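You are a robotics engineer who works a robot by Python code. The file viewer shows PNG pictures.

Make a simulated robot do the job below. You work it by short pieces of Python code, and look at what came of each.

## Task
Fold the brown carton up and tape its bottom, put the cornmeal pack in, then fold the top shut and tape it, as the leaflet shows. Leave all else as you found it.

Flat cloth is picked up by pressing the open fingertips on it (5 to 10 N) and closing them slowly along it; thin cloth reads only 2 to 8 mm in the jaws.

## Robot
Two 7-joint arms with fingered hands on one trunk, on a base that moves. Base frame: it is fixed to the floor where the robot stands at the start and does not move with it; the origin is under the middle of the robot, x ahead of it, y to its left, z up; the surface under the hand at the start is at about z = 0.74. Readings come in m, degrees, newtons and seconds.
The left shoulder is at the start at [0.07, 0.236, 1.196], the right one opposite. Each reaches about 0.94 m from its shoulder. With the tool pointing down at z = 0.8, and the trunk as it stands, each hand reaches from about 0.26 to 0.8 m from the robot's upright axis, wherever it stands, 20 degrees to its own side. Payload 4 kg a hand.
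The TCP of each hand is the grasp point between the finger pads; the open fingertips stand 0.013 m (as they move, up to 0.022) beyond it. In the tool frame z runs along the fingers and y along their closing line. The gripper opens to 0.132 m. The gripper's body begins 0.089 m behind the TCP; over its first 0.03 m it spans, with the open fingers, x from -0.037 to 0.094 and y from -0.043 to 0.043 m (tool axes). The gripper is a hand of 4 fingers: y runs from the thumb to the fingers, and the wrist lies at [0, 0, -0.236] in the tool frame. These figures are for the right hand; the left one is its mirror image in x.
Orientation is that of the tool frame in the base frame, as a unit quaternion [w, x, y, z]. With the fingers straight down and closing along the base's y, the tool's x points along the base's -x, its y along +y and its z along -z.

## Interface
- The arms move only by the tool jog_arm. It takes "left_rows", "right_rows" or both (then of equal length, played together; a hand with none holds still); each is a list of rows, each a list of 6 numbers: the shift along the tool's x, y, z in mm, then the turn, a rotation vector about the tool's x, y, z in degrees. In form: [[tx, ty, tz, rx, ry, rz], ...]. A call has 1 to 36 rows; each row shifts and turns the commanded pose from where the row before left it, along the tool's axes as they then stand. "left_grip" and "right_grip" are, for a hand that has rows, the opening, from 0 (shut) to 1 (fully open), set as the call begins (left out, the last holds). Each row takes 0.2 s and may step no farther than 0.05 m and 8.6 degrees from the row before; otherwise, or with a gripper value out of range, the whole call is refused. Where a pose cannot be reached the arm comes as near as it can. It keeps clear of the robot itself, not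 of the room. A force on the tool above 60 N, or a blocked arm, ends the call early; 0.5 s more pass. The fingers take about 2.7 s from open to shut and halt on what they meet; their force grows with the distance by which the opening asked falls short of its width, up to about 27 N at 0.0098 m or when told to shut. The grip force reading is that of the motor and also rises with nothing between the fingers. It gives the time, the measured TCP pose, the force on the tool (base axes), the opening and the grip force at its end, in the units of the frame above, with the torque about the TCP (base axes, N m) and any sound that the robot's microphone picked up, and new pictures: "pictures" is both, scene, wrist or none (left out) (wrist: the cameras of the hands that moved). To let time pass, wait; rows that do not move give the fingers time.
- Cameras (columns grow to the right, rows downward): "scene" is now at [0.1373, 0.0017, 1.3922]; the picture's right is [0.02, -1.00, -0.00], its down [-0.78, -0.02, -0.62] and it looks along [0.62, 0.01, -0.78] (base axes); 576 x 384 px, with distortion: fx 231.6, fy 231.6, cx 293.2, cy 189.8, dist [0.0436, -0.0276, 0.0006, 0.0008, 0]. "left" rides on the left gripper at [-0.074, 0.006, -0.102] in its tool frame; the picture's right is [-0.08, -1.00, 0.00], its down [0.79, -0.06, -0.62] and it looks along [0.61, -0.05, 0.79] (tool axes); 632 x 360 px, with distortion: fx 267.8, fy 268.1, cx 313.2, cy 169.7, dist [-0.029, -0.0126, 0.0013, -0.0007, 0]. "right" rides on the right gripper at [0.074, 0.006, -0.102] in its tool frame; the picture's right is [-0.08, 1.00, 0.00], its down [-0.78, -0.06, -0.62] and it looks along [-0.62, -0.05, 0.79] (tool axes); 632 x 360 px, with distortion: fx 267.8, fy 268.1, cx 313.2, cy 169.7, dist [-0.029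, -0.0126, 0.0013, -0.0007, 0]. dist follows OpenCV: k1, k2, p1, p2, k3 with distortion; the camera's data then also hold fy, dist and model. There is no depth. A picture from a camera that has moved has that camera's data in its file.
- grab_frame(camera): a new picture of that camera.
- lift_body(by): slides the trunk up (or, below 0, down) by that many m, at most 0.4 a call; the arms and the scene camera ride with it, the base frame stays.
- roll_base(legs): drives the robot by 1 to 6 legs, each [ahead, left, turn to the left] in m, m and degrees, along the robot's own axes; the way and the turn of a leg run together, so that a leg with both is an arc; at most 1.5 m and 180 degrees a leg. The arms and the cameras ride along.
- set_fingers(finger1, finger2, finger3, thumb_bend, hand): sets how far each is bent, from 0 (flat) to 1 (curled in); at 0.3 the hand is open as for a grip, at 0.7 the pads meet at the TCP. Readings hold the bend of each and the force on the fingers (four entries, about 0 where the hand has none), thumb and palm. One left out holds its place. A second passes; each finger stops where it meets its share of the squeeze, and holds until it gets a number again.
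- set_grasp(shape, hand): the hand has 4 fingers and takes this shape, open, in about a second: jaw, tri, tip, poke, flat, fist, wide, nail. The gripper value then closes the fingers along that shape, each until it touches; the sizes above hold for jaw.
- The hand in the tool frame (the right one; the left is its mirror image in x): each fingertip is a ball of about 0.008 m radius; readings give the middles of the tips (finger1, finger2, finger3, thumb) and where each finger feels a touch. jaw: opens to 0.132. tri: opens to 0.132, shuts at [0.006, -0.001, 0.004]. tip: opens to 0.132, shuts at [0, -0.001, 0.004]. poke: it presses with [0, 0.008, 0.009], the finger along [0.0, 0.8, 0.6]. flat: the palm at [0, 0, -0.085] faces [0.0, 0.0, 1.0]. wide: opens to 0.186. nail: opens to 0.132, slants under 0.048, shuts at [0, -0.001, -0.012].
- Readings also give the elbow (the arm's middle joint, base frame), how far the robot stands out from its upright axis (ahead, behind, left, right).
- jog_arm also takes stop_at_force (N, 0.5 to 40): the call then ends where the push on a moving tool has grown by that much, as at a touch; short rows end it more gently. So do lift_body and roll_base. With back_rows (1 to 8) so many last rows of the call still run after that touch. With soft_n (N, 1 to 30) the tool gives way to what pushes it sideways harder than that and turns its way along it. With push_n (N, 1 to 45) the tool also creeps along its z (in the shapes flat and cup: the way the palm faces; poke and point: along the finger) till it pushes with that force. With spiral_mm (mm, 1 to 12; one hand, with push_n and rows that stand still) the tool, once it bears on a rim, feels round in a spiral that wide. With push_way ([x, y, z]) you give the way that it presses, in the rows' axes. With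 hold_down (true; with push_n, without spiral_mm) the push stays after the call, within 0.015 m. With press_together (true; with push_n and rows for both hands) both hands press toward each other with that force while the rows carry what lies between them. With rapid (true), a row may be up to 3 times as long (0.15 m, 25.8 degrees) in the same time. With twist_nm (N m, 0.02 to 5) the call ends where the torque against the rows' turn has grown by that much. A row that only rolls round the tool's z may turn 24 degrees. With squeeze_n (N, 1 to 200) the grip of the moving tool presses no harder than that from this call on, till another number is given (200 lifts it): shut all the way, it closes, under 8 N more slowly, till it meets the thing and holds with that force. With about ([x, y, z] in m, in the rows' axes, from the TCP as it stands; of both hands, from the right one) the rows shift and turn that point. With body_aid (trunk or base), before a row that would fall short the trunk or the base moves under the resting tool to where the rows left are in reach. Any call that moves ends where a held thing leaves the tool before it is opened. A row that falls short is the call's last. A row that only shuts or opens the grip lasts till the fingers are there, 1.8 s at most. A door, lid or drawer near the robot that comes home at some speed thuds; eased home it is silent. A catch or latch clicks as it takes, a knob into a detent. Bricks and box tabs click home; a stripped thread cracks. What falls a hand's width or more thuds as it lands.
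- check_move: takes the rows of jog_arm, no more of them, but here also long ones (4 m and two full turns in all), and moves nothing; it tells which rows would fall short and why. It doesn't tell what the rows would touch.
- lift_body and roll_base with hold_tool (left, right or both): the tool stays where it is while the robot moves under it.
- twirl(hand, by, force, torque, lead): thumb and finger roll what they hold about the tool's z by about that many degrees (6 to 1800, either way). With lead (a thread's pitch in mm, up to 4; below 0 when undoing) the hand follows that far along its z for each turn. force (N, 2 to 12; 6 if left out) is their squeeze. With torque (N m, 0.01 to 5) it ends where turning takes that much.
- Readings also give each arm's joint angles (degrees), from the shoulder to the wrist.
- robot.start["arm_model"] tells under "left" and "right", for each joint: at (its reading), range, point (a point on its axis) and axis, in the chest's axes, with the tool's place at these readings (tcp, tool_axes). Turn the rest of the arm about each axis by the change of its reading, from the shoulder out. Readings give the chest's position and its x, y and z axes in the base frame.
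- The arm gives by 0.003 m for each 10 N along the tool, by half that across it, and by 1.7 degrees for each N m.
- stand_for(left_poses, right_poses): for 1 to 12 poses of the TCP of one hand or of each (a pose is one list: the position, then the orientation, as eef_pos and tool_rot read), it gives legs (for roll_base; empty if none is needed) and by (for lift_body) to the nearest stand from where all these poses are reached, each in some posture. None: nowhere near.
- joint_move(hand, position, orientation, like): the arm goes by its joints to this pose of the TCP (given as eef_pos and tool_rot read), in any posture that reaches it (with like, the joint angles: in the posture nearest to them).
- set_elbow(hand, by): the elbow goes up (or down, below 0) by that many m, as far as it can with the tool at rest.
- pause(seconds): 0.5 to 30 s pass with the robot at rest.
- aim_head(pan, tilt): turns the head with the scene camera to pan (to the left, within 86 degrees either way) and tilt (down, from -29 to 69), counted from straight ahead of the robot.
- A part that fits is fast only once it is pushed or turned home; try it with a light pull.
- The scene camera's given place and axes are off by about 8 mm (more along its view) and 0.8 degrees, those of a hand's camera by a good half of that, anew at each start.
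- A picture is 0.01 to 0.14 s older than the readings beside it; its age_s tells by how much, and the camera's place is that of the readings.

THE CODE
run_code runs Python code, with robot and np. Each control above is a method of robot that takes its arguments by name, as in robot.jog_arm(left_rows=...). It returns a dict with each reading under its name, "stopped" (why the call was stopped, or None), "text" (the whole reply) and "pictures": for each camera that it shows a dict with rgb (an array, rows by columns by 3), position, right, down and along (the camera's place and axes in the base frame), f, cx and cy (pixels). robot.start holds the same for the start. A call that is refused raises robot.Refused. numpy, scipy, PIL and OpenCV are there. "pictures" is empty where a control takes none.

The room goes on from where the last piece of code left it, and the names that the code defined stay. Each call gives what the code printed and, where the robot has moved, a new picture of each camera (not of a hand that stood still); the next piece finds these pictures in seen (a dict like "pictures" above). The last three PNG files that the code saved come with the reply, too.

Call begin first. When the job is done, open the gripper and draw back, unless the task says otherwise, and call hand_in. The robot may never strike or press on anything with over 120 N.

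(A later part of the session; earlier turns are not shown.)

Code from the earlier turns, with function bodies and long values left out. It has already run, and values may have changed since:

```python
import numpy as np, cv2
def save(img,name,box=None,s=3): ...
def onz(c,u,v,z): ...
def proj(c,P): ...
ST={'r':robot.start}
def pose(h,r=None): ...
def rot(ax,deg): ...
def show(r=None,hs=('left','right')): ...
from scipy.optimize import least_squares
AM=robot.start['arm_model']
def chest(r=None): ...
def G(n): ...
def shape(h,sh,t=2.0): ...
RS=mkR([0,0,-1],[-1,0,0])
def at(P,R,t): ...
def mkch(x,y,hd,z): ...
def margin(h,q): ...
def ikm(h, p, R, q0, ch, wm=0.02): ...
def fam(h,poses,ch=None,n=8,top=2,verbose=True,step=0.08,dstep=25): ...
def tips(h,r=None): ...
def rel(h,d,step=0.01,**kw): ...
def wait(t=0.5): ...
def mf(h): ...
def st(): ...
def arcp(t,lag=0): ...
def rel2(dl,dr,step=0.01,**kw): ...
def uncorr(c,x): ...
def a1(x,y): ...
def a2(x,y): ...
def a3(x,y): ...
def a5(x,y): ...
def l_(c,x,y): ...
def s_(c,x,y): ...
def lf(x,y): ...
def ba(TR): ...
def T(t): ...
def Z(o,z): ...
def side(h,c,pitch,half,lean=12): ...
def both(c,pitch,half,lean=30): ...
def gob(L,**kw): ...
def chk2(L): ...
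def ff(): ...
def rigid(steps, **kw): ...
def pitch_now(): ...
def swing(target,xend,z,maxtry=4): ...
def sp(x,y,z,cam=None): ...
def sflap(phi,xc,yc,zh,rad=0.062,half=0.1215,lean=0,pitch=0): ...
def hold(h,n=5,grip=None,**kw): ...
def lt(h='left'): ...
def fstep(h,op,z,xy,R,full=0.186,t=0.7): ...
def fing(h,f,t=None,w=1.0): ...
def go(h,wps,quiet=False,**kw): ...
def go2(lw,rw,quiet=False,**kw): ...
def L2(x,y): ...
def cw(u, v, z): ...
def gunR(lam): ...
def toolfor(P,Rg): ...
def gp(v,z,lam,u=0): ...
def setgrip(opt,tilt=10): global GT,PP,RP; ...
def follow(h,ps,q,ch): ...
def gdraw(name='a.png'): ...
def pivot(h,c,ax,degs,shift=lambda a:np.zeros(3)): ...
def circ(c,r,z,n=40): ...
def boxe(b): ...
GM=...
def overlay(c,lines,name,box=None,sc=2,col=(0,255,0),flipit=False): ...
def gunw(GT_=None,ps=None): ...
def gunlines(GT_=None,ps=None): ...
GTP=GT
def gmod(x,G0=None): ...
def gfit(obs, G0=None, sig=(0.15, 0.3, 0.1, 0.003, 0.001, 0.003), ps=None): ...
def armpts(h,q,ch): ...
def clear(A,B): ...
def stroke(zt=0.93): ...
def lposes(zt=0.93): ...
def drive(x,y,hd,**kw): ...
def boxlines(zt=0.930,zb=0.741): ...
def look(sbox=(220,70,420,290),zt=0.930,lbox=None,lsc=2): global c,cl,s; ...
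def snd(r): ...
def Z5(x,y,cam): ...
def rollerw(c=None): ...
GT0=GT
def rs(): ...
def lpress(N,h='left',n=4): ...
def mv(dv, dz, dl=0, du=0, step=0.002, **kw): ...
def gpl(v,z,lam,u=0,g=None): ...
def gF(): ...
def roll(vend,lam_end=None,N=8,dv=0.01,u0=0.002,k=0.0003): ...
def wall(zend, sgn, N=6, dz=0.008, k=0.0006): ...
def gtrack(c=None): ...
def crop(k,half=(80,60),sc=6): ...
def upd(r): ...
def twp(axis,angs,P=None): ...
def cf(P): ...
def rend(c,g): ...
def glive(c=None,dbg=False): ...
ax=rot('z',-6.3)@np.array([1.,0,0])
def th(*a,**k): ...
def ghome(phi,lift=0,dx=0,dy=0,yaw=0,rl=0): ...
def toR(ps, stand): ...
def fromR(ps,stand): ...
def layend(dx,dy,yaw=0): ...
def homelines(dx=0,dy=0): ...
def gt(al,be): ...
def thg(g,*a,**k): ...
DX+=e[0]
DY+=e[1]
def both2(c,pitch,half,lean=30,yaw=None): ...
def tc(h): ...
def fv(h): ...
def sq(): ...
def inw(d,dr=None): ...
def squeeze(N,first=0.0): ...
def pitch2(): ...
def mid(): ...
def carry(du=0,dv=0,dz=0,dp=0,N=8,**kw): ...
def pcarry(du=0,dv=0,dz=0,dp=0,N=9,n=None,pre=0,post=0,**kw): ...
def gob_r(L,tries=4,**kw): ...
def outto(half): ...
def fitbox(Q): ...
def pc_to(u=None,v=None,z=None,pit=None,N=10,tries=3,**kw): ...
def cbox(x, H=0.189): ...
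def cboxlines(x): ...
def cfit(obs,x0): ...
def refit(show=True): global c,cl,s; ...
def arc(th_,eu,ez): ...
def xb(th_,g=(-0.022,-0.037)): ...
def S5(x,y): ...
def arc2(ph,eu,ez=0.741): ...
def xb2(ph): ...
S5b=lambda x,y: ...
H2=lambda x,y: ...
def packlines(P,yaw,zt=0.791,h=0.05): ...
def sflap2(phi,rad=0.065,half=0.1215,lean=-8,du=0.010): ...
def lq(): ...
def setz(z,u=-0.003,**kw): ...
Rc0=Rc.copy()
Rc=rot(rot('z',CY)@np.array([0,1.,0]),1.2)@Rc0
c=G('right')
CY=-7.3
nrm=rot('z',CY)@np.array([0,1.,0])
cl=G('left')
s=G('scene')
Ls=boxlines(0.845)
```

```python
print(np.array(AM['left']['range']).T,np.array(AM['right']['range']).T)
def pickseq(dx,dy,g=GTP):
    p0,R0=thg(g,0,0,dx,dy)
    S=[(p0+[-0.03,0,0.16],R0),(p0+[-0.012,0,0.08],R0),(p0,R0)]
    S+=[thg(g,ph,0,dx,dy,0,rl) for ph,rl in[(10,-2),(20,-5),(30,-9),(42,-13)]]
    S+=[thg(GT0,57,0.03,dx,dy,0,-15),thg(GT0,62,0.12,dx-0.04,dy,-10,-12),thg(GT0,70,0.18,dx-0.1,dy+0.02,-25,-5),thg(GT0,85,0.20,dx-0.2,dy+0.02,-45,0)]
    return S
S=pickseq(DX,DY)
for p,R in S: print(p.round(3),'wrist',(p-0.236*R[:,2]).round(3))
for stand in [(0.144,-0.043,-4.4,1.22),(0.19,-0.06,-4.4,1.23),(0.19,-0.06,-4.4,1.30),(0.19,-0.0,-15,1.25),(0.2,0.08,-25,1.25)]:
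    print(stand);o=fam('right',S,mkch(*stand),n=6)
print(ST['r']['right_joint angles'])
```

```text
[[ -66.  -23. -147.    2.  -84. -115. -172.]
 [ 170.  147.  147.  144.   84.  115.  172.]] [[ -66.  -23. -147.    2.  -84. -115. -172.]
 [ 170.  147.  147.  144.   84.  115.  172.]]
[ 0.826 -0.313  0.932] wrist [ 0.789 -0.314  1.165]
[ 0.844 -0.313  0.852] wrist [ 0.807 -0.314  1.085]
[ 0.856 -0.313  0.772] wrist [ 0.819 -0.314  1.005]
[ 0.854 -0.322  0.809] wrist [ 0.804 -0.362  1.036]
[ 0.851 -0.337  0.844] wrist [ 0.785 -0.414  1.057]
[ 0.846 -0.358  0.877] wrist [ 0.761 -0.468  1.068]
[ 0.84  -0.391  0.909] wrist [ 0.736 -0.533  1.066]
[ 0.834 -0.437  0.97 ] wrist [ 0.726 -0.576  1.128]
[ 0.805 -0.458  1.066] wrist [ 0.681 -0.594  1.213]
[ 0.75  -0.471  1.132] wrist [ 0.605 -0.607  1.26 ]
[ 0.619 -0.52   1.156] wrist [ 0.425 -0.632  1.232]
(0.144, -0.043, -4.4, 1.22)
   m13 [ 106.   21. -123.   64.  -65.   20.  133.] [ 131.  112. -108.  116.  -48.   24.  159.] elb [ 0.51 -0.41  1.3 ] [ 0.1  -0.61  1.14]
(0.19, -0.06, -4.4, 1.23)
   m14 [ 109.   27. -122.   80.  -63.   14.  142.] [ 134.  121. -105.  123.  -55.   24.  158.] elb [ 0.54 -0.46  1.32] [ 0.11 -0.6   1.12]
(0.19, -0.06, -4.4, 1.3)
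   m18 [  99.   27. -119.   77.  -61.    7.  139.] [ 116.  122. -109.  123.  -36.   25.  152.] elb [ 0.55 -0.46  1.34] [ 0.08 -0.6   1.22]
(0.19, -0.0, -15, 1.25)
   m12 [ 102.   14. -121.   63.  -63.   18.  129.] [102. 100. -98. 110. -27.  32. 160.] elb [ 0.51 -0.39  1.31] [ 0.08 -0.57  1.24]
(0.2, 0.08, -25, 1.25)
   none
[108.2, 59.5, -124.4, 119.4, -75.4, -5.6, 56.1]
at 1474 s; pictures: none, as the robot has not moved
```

```python
GT=GT0
RH2=rot(nrm,1.2)@rot('z',CY)@RS
RL=rot('z',CY)@rot('x',-9)@rot('y',4)@RS
T1=[gp(-0.20,0.98,-30),gp(-0.17,0.86,-60),gp(-0.1345,0.80,-66),gp(-0.1345,0.85,-66),gp(-0.135,0.875,-40),gp(-0.125,0.875,-6)]
T2=[gp(-0.125,0.875,-6),gp(-0.118,0.859,-6),gp(-0.04,0.859,0),gp(0.12,0.859,22),gp(0.14,0.86,67),gp(0.1345,0.80,67),gp(0.142,0.792,30),gp(0.19,0.9,30)]
Lh=[(cw(0,0.072,0.92),RH2),(cw(0,0.072,0.858),RH2)]
Lf=[(cw(0,0.072,0.858),RH2),(cw(0,0.072,0.90),RH2),at(cw(0.066,0.06,0.89),RL,np.array([0,0.074,0.005])),at(cw(0.066,0.06,0.855),RL,np.array([0,0.074,0.005]))]
for stand in [(0.204,0.229,-52.5,1.137),(0.204,0.229,-52.5,1.18)]:
    print(stand);o=fam('right',T1,mkch(*stand),n=6);o=fam('left',Lh,mkch(*stand),n=4,top=1)
for stand in [(0.214,0.318,-52.5,1.227),(0.214,0.318,-52.5,1.27)]:
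    print(stand);o=fam('right',T2,mkch(*stand),n=6);o=fam('left',Lf,mkch(*stand),n=4,top=1)
```

```text
(0.204, 0.229, -52.5, 1.137)
   m18 [ 106.   40. -104.   70.  -14.   20. -143.] [ 116.   39. -122.  104.   -2.  -17. -154.] elb [ 0.07 -0.31  1.21] [ 0.06 -0.3   1.25]
   m9 [ 71.   7.  13.  53. -75. -39. 149.] [ 45.   8.  -7.  99. -64. -43. 149.] elb [ 0.22 -0.26  1.05] [ 0.19 -0.2   0.92]
   m19 [ 126.   24. -127.   98.  -65.   30.   25.] [ 118.   25. -126.   98.  -63.   23.   25.] elb [0.7  0.18 1.31] [0.71 0.16 1.27]
(0.204, 0.229, -52.5, 1.18)
   m14 [ 102.   40. -105.   71.  -10.   18. -144.] [ 111.   38. -124.  104.    3.  -19. -158.] elb [ 0.07 -0.31  1.23] [ 0.07 -0.3   1.27]
   m20 [ 120.   25. -126.   98.  -64.   25.   25.] [ 112.   26. -125.   97.  -62.   18.   24.] elb [0.71 0.17 1.33] [0.72 0.15 1.28]
(0.214, 0.318, -52.5, 1.227)
   m10 [ 42.  15. -10.  83. -51. -27. 134.] [ 22. -13. -75. 116.  65. -49.  30.] elb [ 0.16 -0.13  1.  ] [0.24 0.08 0.92]
   m21 [ 101.   11. -124.   72.  -62.   21.   18.] [  93.   12. -123.   41.  -60.   32.   -8.] elb [0.68 0.16 1.28] [0.69 0.16 1.23]
(0.214, 0.318, -52.5, 1.27)
   m16 [ 44.  28. -30.  83. -36. -15. 143.] [ 22.  -7. -78. 114.  61. -46.  40.] elb [ 0.1  -0.16  1.06] [0.21 0.06 0.96]
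   m16 [ 39.  14. -10.  81. -48. -24. 128.] [ 22.  -7. -78. 114.  61. -46.  40.] elb [ 0.15 -0.11  1.03] [0.21 0.06 0.96]
   m22 [  95.   10. -123.   69.  -62.   17.   16.] [  87.   10. -122.   34.  -59.   31.  -11.] elb [0.68 0.16 1.29] [0.68 0.16 1.24]
at 1474 s; pictures: none, as the robot has not moved
```

```python
import time
t0=time.time();res=[]
T1s=[gp(-0.17,0.86,-60),gp(-0.1345,0.80,-68),gp(-0.1345,0.85,-68),gp(-0.135,0.875,-40),gp(-0.125,0.875,-6)]
for x in (0.17,0.205):
  for y in (0.17,0.23,0.29):
    for hd in (-40,-52,-64):
      for z in (1.10,1.14,1.18,1.23):
        ch=mkch(x,y,hd,z);m,Q=follow('right',T1s,[71,7,13,53,-75,-39,149],ch)
        if m>7:
            m2,Q2=follow('left',Lh,[126,24,-127,98,-65,30,25],ch);res.append((round(min(m,m2),1),round(m,1),x,y,hd,z,Q[1].round(0),Q[-1].round(0)))
res.sort(key=lambda r:-r[0])
for r in res[:14]: print(r)
print(time.time()-t0)
```

```text
(np.float64(15.0), np.float64(15.0), 0.17, 0.17, -52, 1.18, array([ 55.,   0.,  48.,  17., -58., -41., 117.]), array([ 38.,   5., -16., 104., -50., -47., 143.]))
(np.float64(14.2), np.float64(14.2), 0.17, 0.17, -40, 1.23, array([ 41.,  17.,  17.,  31., -65.,  -5., 145.]), array([ 23.,   7.,   1., 113., -51., -48., 135.]))
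(np.float64(14.2), np.float64(14.2), 0.17, 0.17, -52, 1.14, array([ 53.,   4.,  21.,  29., -66., -22., 144.]), array([ 43.,   2., -13., 103., -58., -51., 148.]))
(np.float64(12.0), np.float64(12.0), 0.205, 0.17, -52, 1.18, array([ 49.,   8.,  15.,  29., -68., -14., 145.]), array([ 35.,   6., -10., 109., -58., -48., 147.]))
(np.float64(10.7), np.float64(10.7), 0.17, 0.23, -52, 1.1, array([ 66.,  -5.,  76.,  23., -35., -67.,  91.]), array([ 51.,   2.,  -5.,  92., -64., -48., 146.]))
(np.float64(10.7), np.float64(10.7), 0.205, 0.17, -40, 1.23, array([ 35.,  18.,  19.,  41., -69.,  -6., 150.]), array([ 20.,  13.,   3., 119., -56., -46., 143.]))
(np.float64(10.3), np.float64(10.3), 0.17, 0.17, -52, 1.1, array([ 53.,  -0.,  30.,  38., -69., -34., 146.]), array([ 49.,   1., -11., 102., -66., -53., 155.]))
(np.float64(9.5), np.float64(9.5), 0.205, 0.17, -52, 1.23, array([ 56.,  14., -32.,  18., -53.,  28., 162.]), array([ 28.,   7., -12., 109., -49., -44., 137.]))
(np.float64(9.5), np.float64(13.2), 0.205, 0.17, -64, 1.1, array([ 61.,  -9.,  44.,  19., -59., -47., 123.]), array([ 52.,  -2., -22.,  97., -61., -46., 155.]))
(np.float64(9.3), np.float64(9.3), 0.205, 0.23, -40, 1.18, array([ 52.,  28.,  -4.,  21., -66.,  12., 154.]), array([ 32.,  21.,   3., 111., -63., -40., 153.]))
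(np.float64(8.2), np.float64(8.2), 0.17, 0.17, -40, 1.18, array([ 40.,  11.,  31.,  44., -71., -22., 149.]), array([ 31.,   9.,   1., 114., -61., -51., 148.]))
(np.float64(8.1), np.float64(8.1), 0.205, 0.17, -52, 1.14, array([ 48.,   4.,  26.,  39., -72., -27., 148.]), array([ 41.,   5.,  -9., 109., -66., -50., 155.]))
(np.float64(7.9), np.float64(7.9), 0.17, 0.23, -52, 1.14, array([ 67.,  -4.,  86.,  20., -12., -68.,  64.]), array([ 46.,   2.,  -6.,  94., -59., -46., 141.]))
25.10213875770569
at 1474 s; pictures: none, as the robot has not moved
```

```python
go('left',[(np.array([0.56,0.16,1.10]),Rc0)],quiet=True)
rel('right',[0,0,0.08],step=0.03,quiet=True)
shape('right','jaw',0.5)
drive(0.19,-0.06,-4.4)
r=upd(robot.lift_body(by=1.30-chest()[0][2]));show()
p0,R0=S[0]
go('right',[(np.array([0.70,-0.38,1.0]),R0),(p0+[-0.02,0,0.0],R0)],grip=1.0,quiet=True);wait();show();print(ST['r']['right_joint angles'],ST['r']['right_elbow'])
c=G('right');overlay(c,homelines(DX,DY)+boxlines(0.845),'a.png')
```

```text
[0.1882, -0.0546, -4.2] None
L [0.5577 0.2528 0.998 ] z [ 0. -0. -1.] y [-1.    0.05 -0.  ] F [1.5, 0.7, 0.0] w 0.1321 gf 0.0 ff [0.1, 0.0, 0.0, 0.0, 0.0, 0.1]
R [ 0.5952 -0.4427  1.0143] z [-0.   -0.13 -0.99] y [ 0.05  0.99 -0.13] F [0.0, 0.1, 0.1] w 0.1316 gf 0.0 ff [0.0, 0.0, 0.0, 0.1, 0.0, 0.0]
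L [0.5593 0.2529 0.9969] z [ 0. -0. -1.] y [-1.    0.05 -0.  ] F [-0.2, 0.5, -0.7] w 0.1321 gf 0.0 ff [0.0, 0.0, 0.0, 0.0, 0.1, 0.0]
R [ 0.806  -0.3128  0.9347] z [ 0.16  0.   -0.99] y [ 0.99 -0.03  0.16] F [0.4, -0.6, -0.2] w 0.1316 gf 0.1 ff [0.0, 0.0, 0.0, 0.1, 0.1, 0.0]
[100.0, 31.3, -117.3, 84.4, -62.7, 3.7, 141.3] [0.5367, -0.4742, 1.3415]
at 1489 s; pictures: scene, right, left, a.png
```

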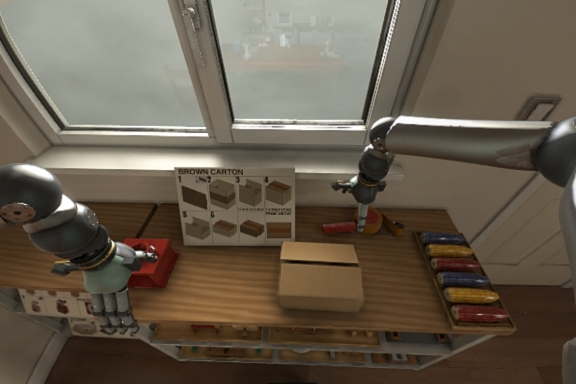

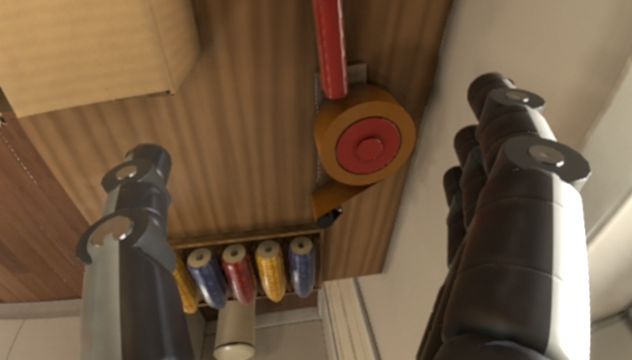

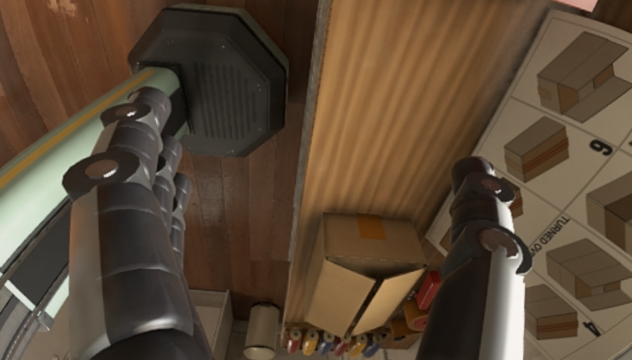

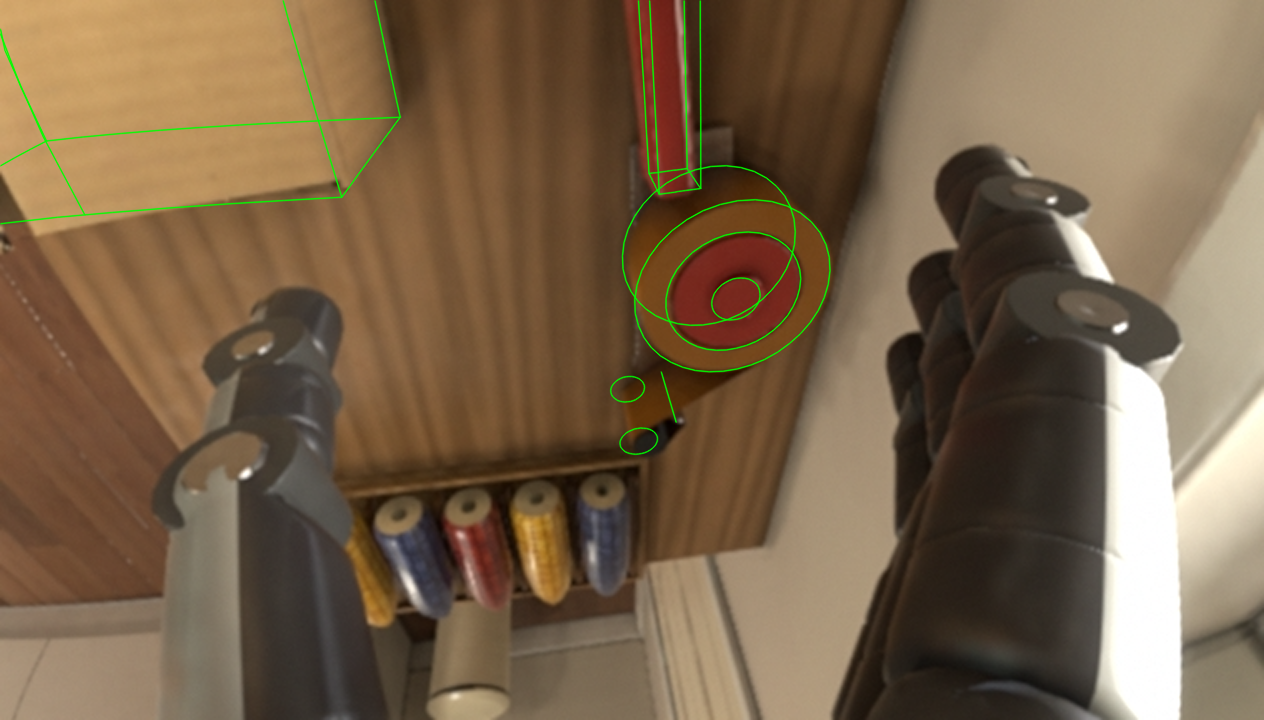

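```python
c1=c
go('right',[(p0+[-0.003,0.0,-0.085+0.0]+[0.012,0,0],R0)],grip=0.55,quiet=True,step=0.012,stop_at_force=4);wait(1);show(hs=('right',))
c=G('right');overlay(c,homelines(DX,DY),'a.png');save(c['rgb'],'b.png',(230,0,480,300),4)
```

```text
R [ 0.8365 -0.315   0.8443] z [ 0.16  0.   -0.99] y [ 0.99 -0.03  0.16] F [-1.1, 0.7, 0.7] w 0.0718 gf 0.1 ff [0.0, 0.0, 0.0, 0.0, 0.1, 0.1]
at 1494 s; pictures: scene, right, a.png, b.png
```

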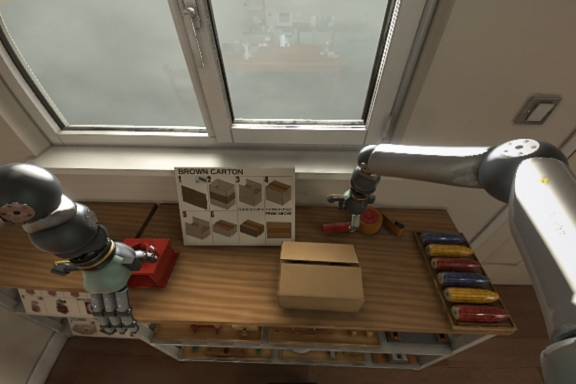

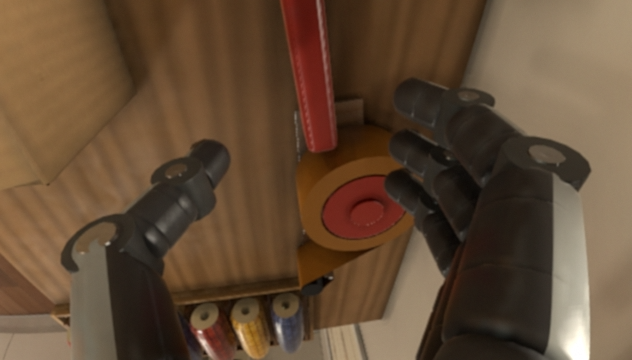

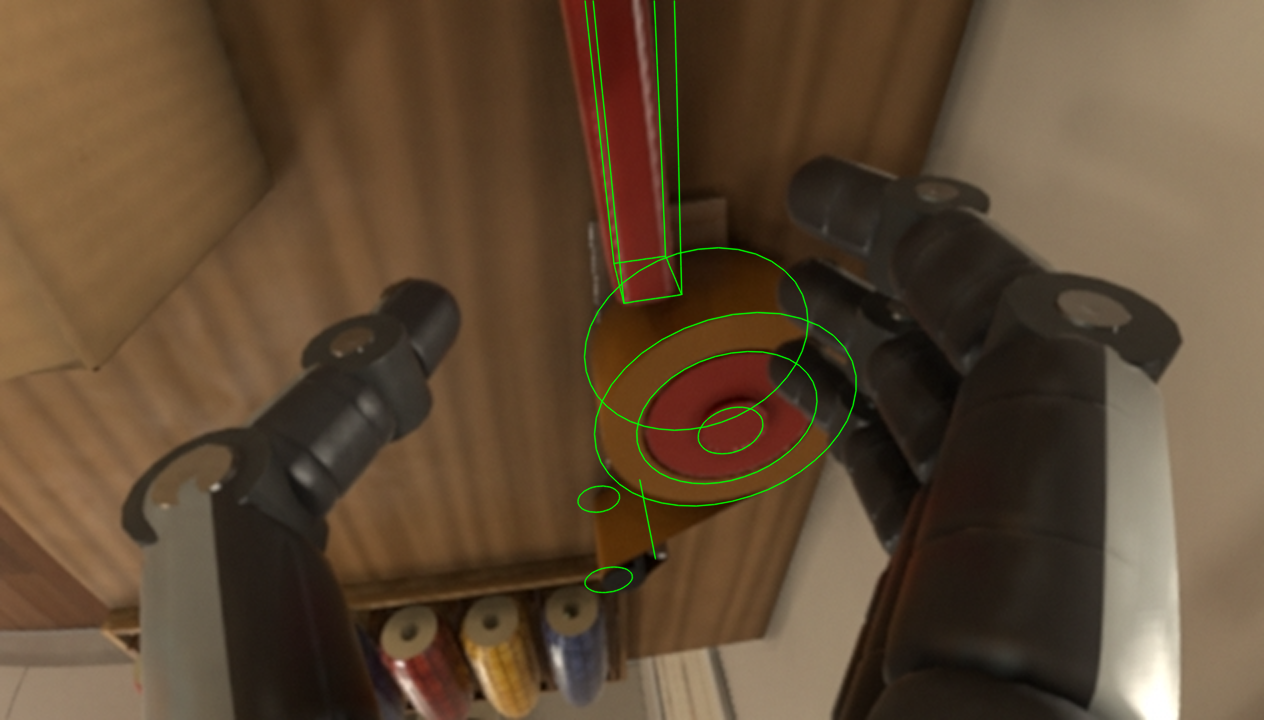

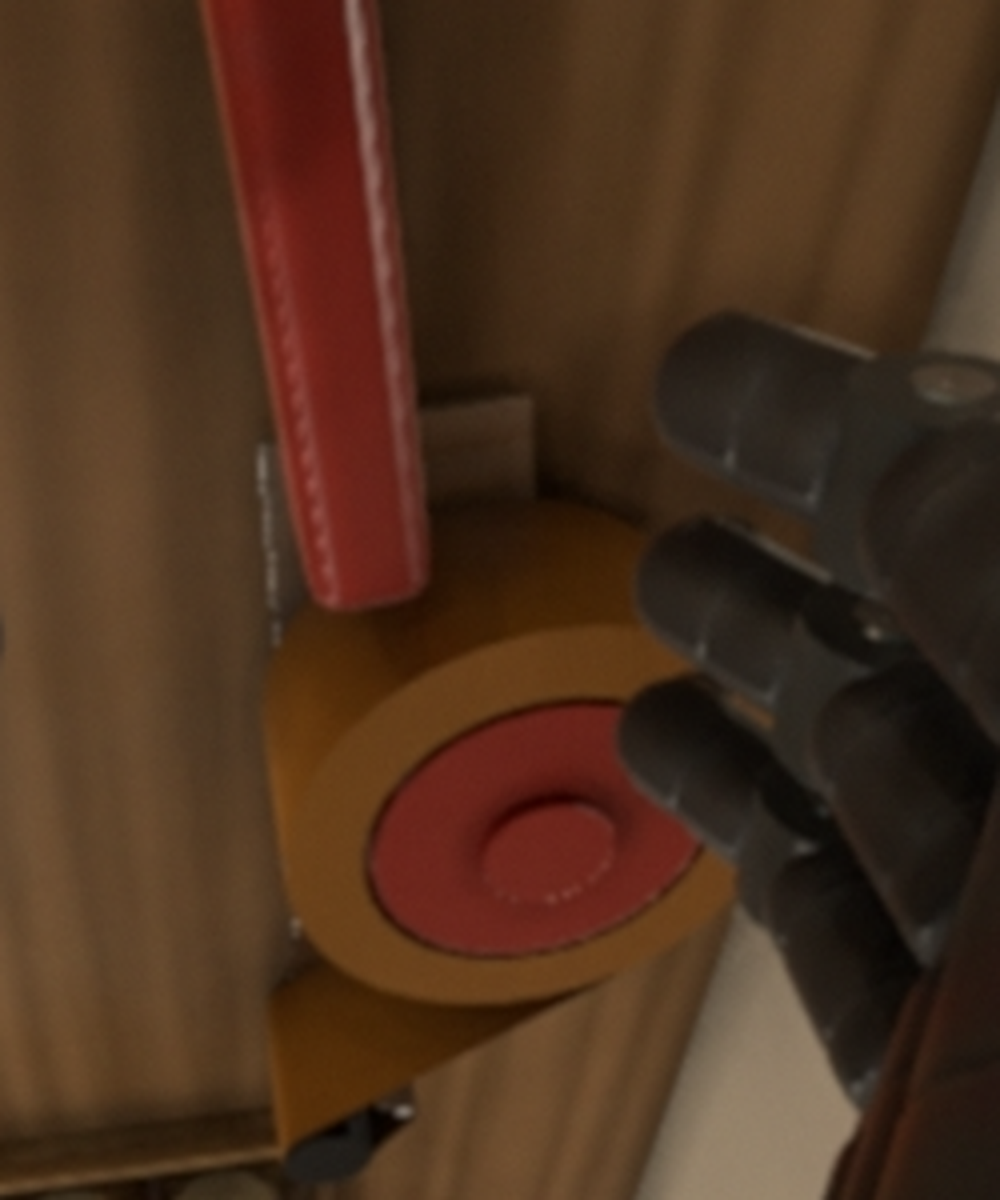

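```python
def fithome(obs,x0):
    def f(x):
        P,Rg=ghome(0,0,x[0],x[1],x[2]);res=[]
        for c_,u,v,m in obs:
            m=np.array(m,float)
            if m.ndim==1: res+=list(proj(c_,P+Rg@m)[0]-[u,v])
            else:
                uv=proj(c_,P+m@Rg.T);a=uv[:-1];d=uv[1:]-a;t=np.clip((([u,v]-a)*d).sum(1)/(d*d).sum(1),0,1);res.append(np.min(np.linalg.norm(a+d*t[:,None]-[u,v],axis=1)))
        return res
    r_=least_squares(f,x0,x_scale=[.003,.003,1]);print(r_.x,r_.fun.round(1));return r_.x
e1=np.linspace([0.15,0.025,0.013],[0.31,0.025,0.013],12);e2=np.linspace([0.15,0.044,-0.013],[0.31,0.044,-0.013],12)
obs=[(c,367.0,212.4,[0.1045,0.0605,-0.030]),(c,311,288.4,[0,0,-0.026]),(c,280,0,e1),(c,300,110,e1),(c,325,0,e2),(c,336.5,140,e2)]
DX,DY,DW=fithome(obs,[DX,DY,2.0])
P,Rg=ghome(0,0,DX,DY,DW);overlay(c,[P+L@Rg.T for L in GM],'a.png')
p0,R0=thg(GTP,0,0,DX,DY,DW);print(p0,R0)
go('right',[(p0-0.04*R0[:,2],R0)],quiet=True,step=0.008,stop_at_force=4)
go('right',[(p0,R0)],step=0.004,stop_at_force=3);lt('right')
c=G('right');overlay(c,[P+L@Rg.T for L in GM],'b.png')
```

```text
[-0.0089  0.2333  3.187 ] [-0.2  0.1 -0.3 -0.1  2.8  2.1  3.2  0.6]
[ 0.8517 -0.3126  0.7716] [[-0.0249  0.9874  0.1562]
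 [ 0.9997  0.0236  0.0105]
 [ 0.0067  0.1564 -0.9877]]
R [ 0.8539 -0.3118  0.7726] z [ 0.15  0.01 -0.99] y [0.99 0.03 0.15] F [0.5, 0.1, -0.2] w 0.0718 gf 0.0 ff [0.1, 0.1, 0.1, 0.1, 0.0, 0.1]
[[0.8979, -0.3104, 0.7746], [0.8088, -0.3131, 0.7621]] w 0.0718 ff [0.0, 0.0, 0.1, 0.0, 0.1, 0.0] F [-0.19, -0.23, -0.39] tcp [ 0.8539 -0.3118  0.7727]
at 1500 s; pictures: scene, right, a.png, b.png
```

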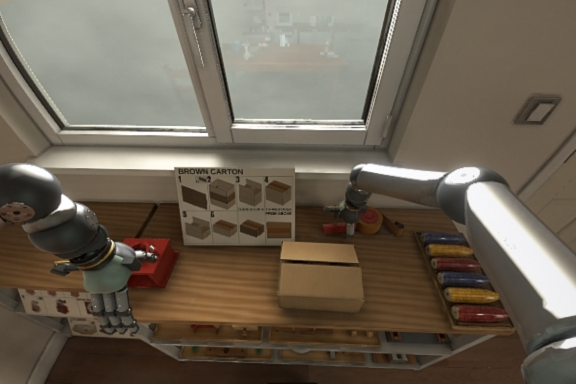

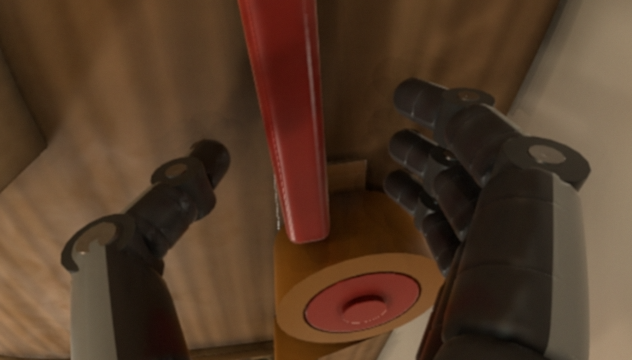

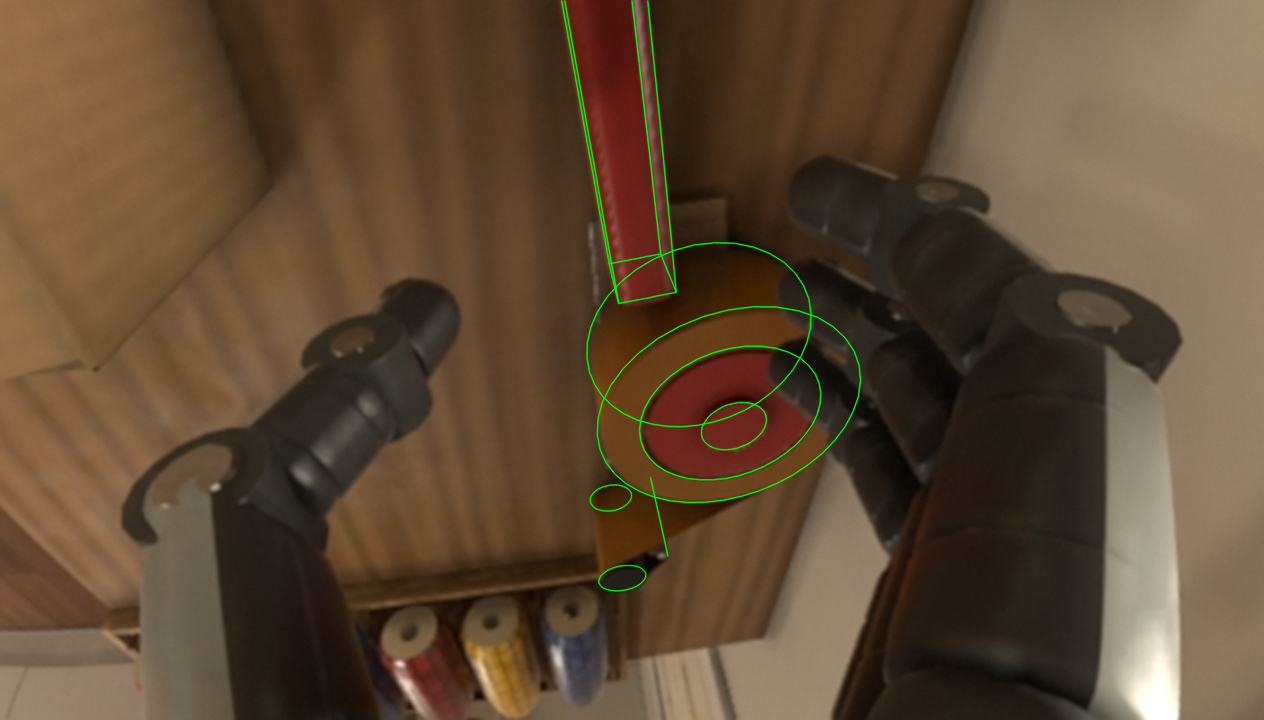

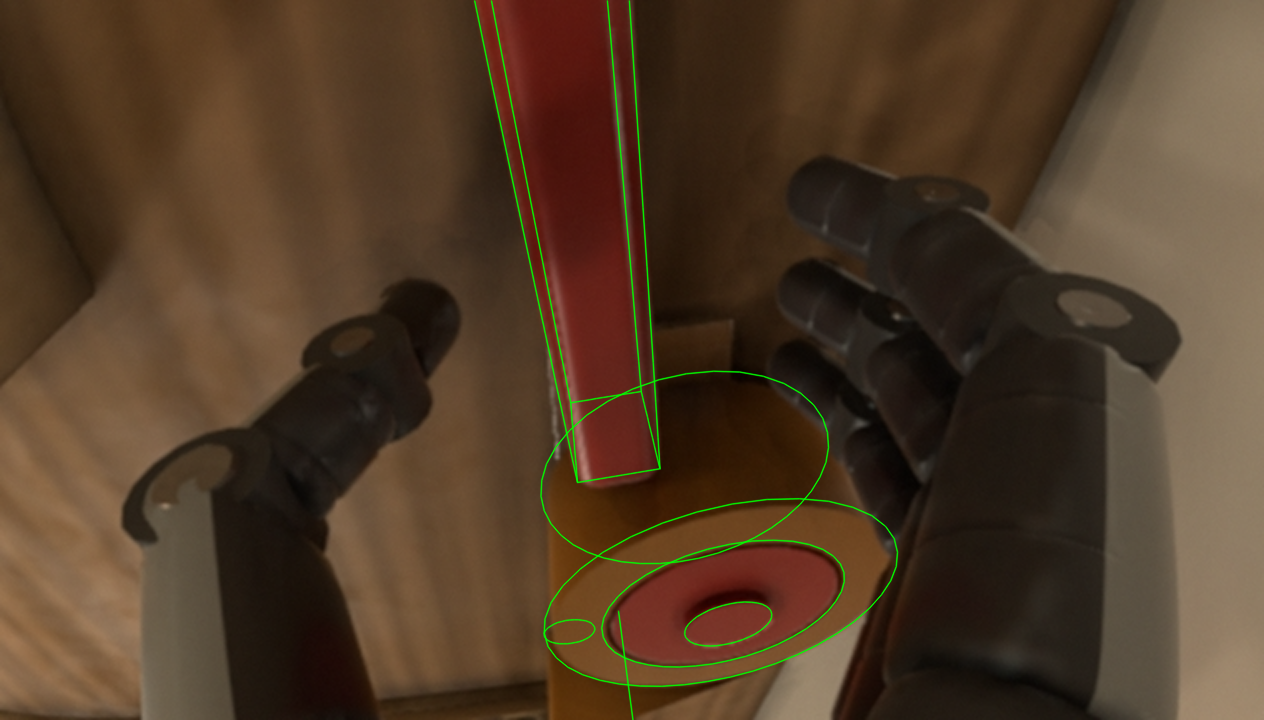

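```python
rel('right',[-0.002,0,-0.001],quiet=True)
hold('right',10,grip=0.0,squeeze_n=200);lt('right');print(ST['r']['right_bend'],ST['r']['right_grip_force'])
p,R=pose('right');P,Rg=ghome(0,0,DX,DY,DW);GP2=(R.T@(P-p),R.T@Rg);print(GP2[0],GTP[0])
for ph,rl in [(5,0),(12,-2),(20,-5),(30,-9)]:
    r=go('right',[thg(GP2,ph,0.001,DX,DY,DW,rl)],step=0.006,dstep=1.5,quiet=True);wait();print(ph,mf('right'),ST['r']['right_torque'],ST['r']['right_finger forces'],gtrack())
    if r['stopped']: break
c=G('right');s=G('scene');overlay(c,gunlines(GP2),'a.png');overlay(s,gunlines(GP2),'c.png',(300,130,480,270),5)
```

```text
[[0.8652, -0.3114, 0.7682], [0.8313, -0.3125, 0.7649]] w 0.0185 ff [8.0, 7.7, 8.5, 0.0, 24.0, 0.0] F [0.44, 0.39, 0.29] tcp [ 0.8504 -0.312   0.7713]
[0.66, 0.66, 0.66, 0.63] 27.3
[-0.2047 -0.0332 -0.0065] [-0.2041 -0.0338 -0.0056]
5 [0.4, 0.32, -2.58] [0.03, 0.1, 0.01] [8.6, 7.8, 8.8, 0.0, 25.1, 0.0] hub left 312 bottom 325 area 3321
12 [0.24, 0.49, -2.41] [0.06, 0.13, 0.01] [9.0, 7.9, 9.0, 0.0, 26.0, 0.0] hub left 310 bottom 325 area 3389
20 [0.15, -0.73, -2.49] [-0.02, 0.12, 0.05] [9.0, 7.9, 9.1, 0.0, 25.9, 0.0] hub left 312 bottom 325 area 3365
30 [-0.03, -0.28, -2.22] [-0.02, 0.14, 0.02] [8.1, 7.6, 9.3, 0.1, 25.2, 0.0] hub left 308 bottom 325 area 3400
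at 1514 s; pictures: scene, right, a.png, c.png
```

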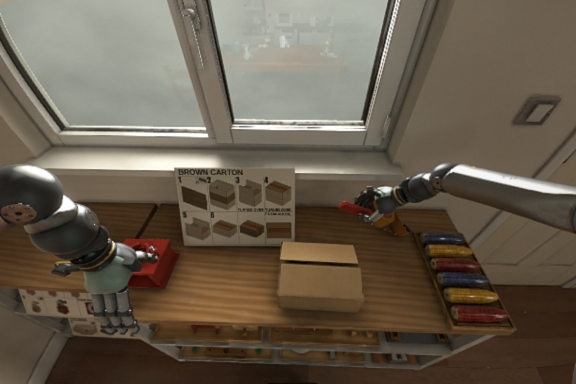

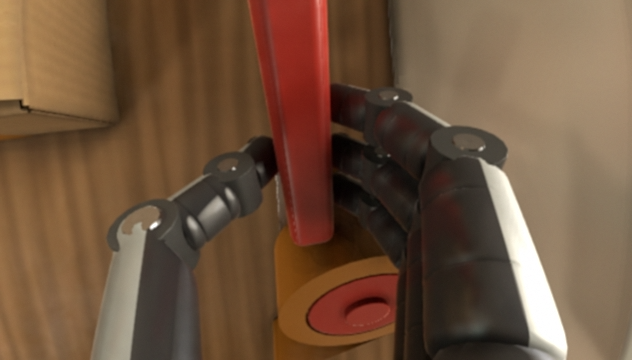

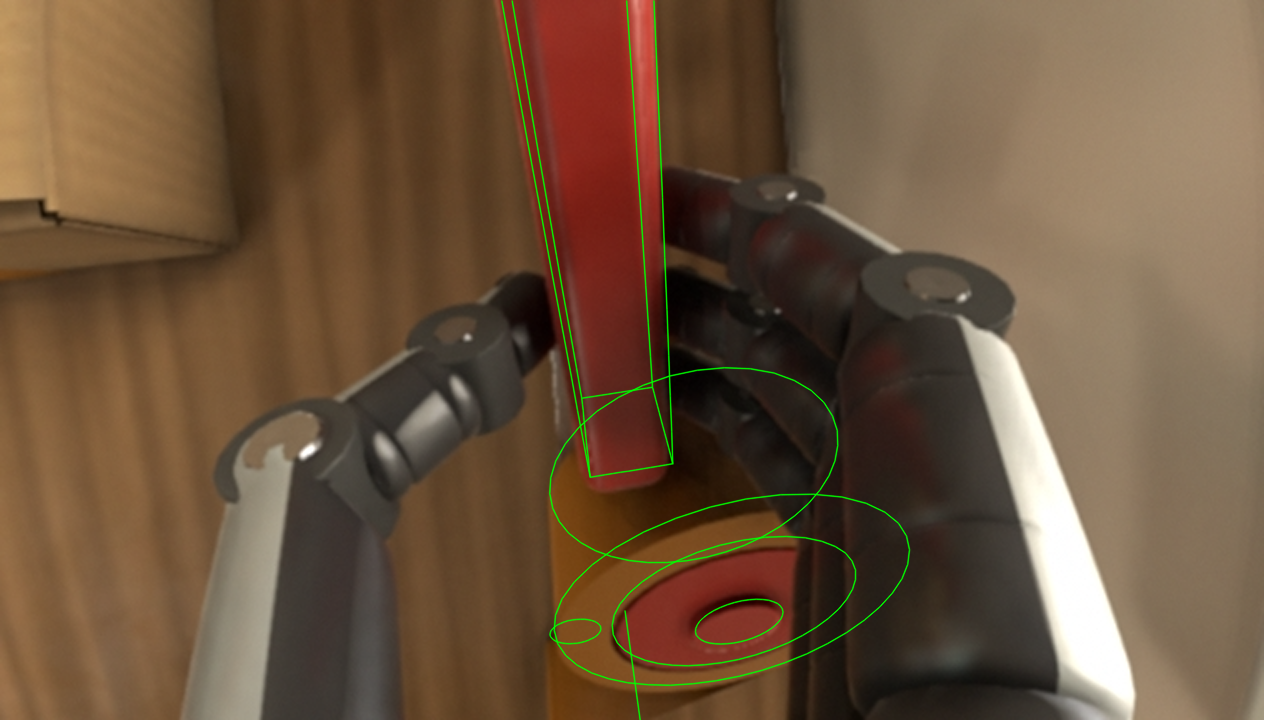

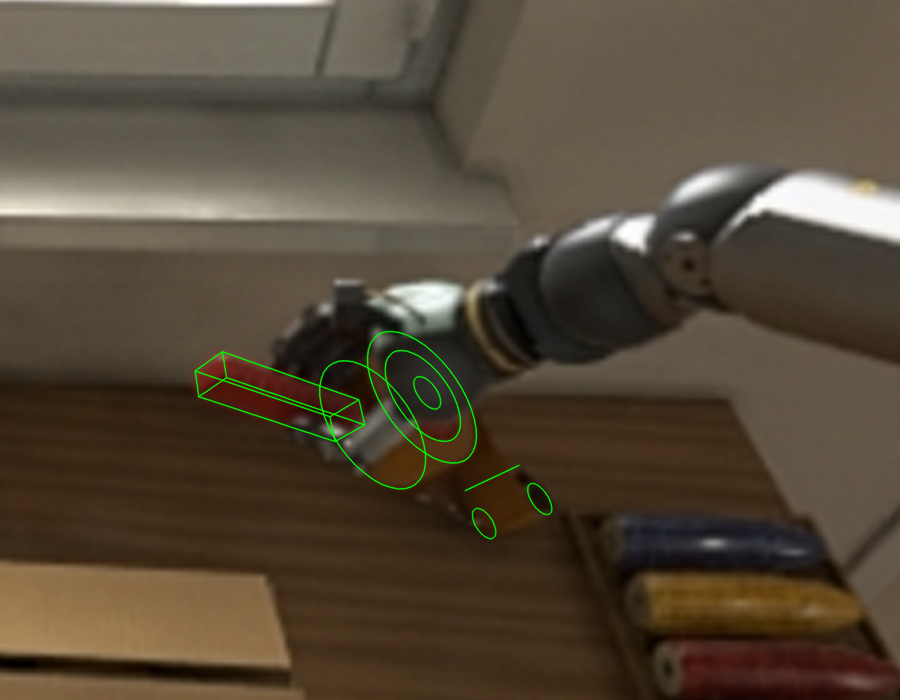

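```python
r=go('right',[thg(GP2,42,0.002,DX,DY,DW,-13)],step=0.006,dstep=1.5,quiet=True);wait();print(mf('right'),ST['r']['right_torque'],gtrack())
Rk=pose('right')[1]
for al in (-9,-4,1):
    p,_=thg(gt(al,0),42+14.4+al,0.003,DX,DY,DW,-13)
    r=go('right',[(p,Rk)],step=0.003,quiet=True);wait();print(al,mf('right'),ST['r']['right_torque'],gtrack(),glive()[1:])
r=rel('right',[-0.01,0,0.025],step=0.004,quiet=True);wait(1.5);print(mf('right'),ST['r']['right_torque'],gtrack(),glive(dbg=True)[1:])
g=glive()[0];c=G('right');s=G('scene');overlay(c,gunlines(g),'a.png');overlay(s,gunlines(g),'c.png',(300,110,480,270),5)
```

```text
[0.12, -0.61, -2.69] [-0.04, 0.16, 0.02] hub left 305 bottom 325 area 3343
-9 [-0.23, 0.08, -3.69] [0.26, 0.1, 0.0] hub left 304 bottom 319 area 3446 (-13.375706214689265, -0.3389830508474576)
-4 [-0.2, 0.25, -4.67] [0.26, 0.09, 0.01] hub left 304 bottom 317 area 3338 (-12.542372881355933, -0.3389830508474576)
1 [0.1, 0.42, -3.85] [0.25, 0.08, -0.01] hub left 304 bottom 316 area 3347 (-12.125706214689266, -0.3389830508474576)
no roller
[0.11, -0.13, -4.26] [0.22, 0.13, 0.02] hub left 303 bottom 314 area 3255 (-11.25, 0.0)
at 1528 s; pictures: scene, right, a.png, c.png
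```

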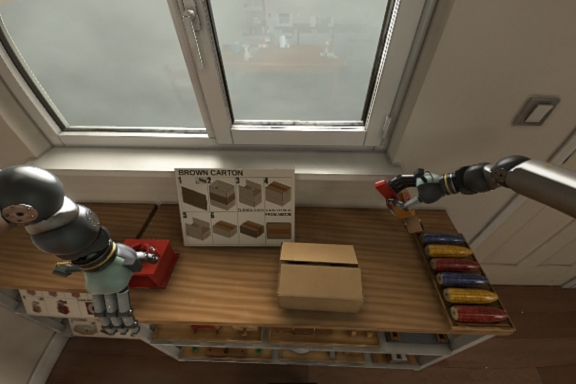

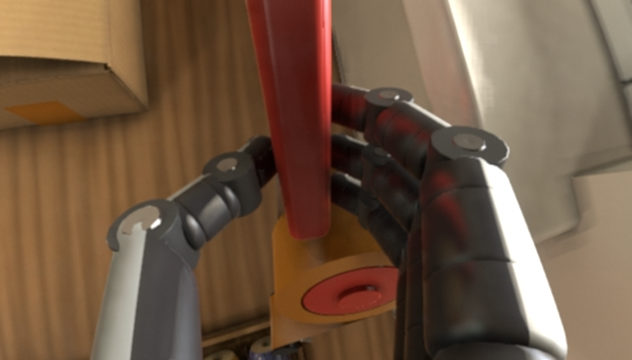

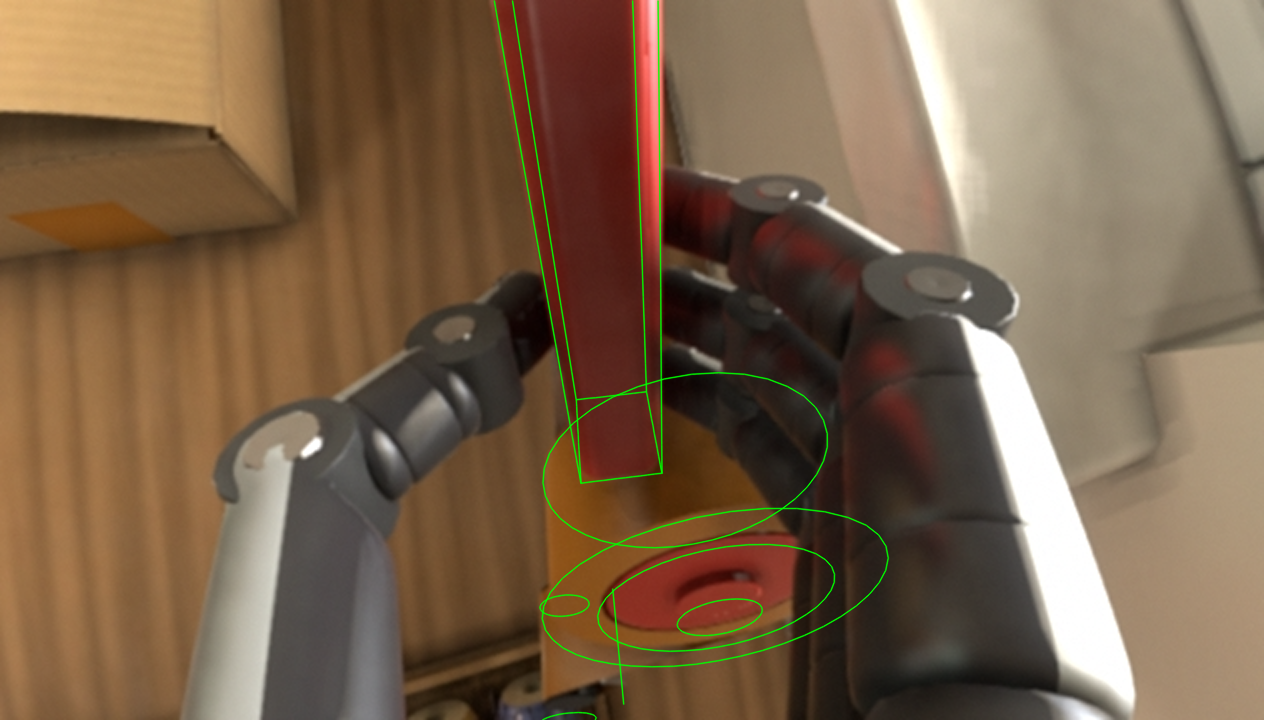

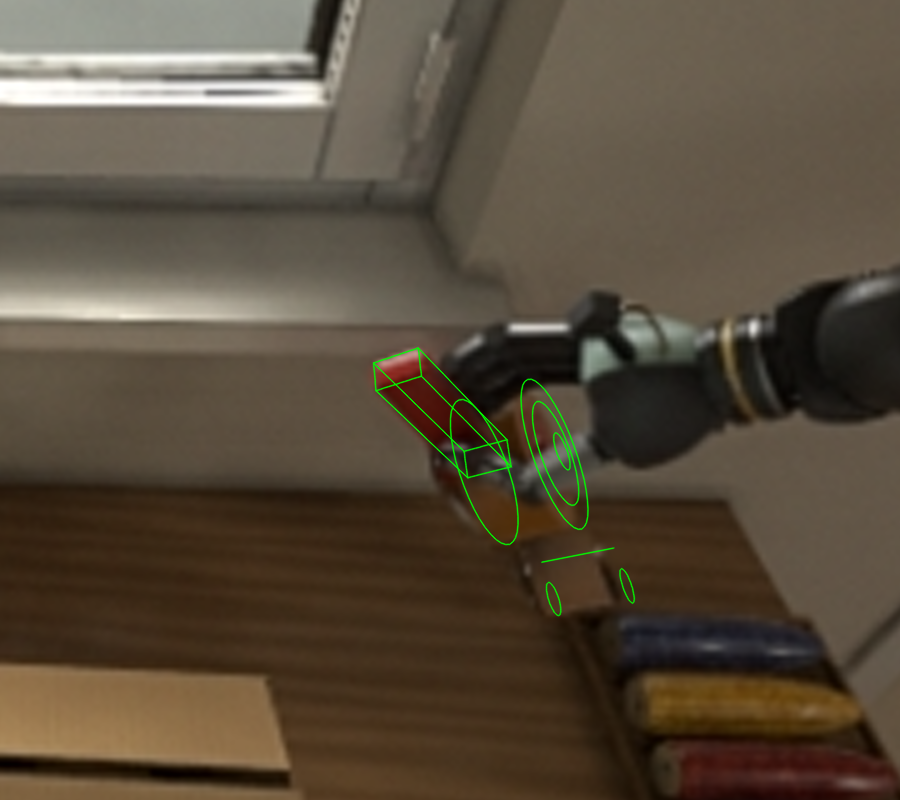

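```python
axr=rot('z',DW)@ax
for k in range(8):
    t=gtrack();y=int(t.split()[4]);print(k,t,ST['r']['right_torque'],mf('right'))
    if y<=292: break
    p,R=pose('right');go('right',[(p,rot(axr,-2.5)@R)],dstep=1.0,quiet=True);wait(1.0)
p,R=pose('right');g=glive()[0];P,Rg=gunw(g);print(P,Rg[:,2])
Q=rot(axr,18);go('right',[(P+Q@(p-P)+[-0.03,0,0.03],Q@R)],step=0.012,dstep=3,quiet=True);wait(1.0)
print(gtrack(),glive(dbg=True)[1:],ST['r']['right_torque']);g=glive()[0];print(gunw(g))
c=G('right');s=G('scene');overlay(c,gunlines(g),'a.png');overlay(s,gunlines(g),'c.png',(300,110,480,270),5)
```

```text
0 hub left 303 bottom 315 area 3287 [0.22, 0.13, 0.02] [0.11, -0.13, -4.26]
1 hub left 303 bottom 314 area 3190 [0.26, 0.09, 0.01] [-0.01, -0.07, -4.19]
2 hub left 303 bottom 311 area 3084 [0.27, 0.08, 0.03] [0.04, -0.03, -4.06]
3 hub left 303 bottom 309 area 3038 [0.28, 0.12, -0.01] [-0.17, 0.16, -4.35]
4 hub left 303 bottom 306 area 2864 [0.26, 0.12, -0.01] [0.0, 0.19, -4.16]
5 hub left 302 bottom 302 area 2719 [0.28, 0.08, -0.03] [-0.17, -0.1, -4.31]
6 hub left 302 bottom 296 area 2427 [0.26, 0.08, 0.0] [0.1, -0.17, -4.03]
7 hub left 301 bottom 289 area 2074 [0.29, 0.08, 0.02] [-0.09, -0.03, -4.26]
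[ 0.8143 -0.592   0.8274] [ 0.2606  0.6319 -0.7299]
no roller
hub left 300 bottom 288 area 2044 (-0.2895480225988701, 1.0169491525423728) [0.18, 0.13, 0.0]
(array([ 0.7856, -0.5951,  0.8586]), array([[-0.0981,  0.9561,  0.2762],
       [ 0.5391, -0.1823,  0.8223],
       [ 0.8365,  0.2296, -0.4975]]))
at 1545 s; pictures: scene, right, a.png, c.png
```

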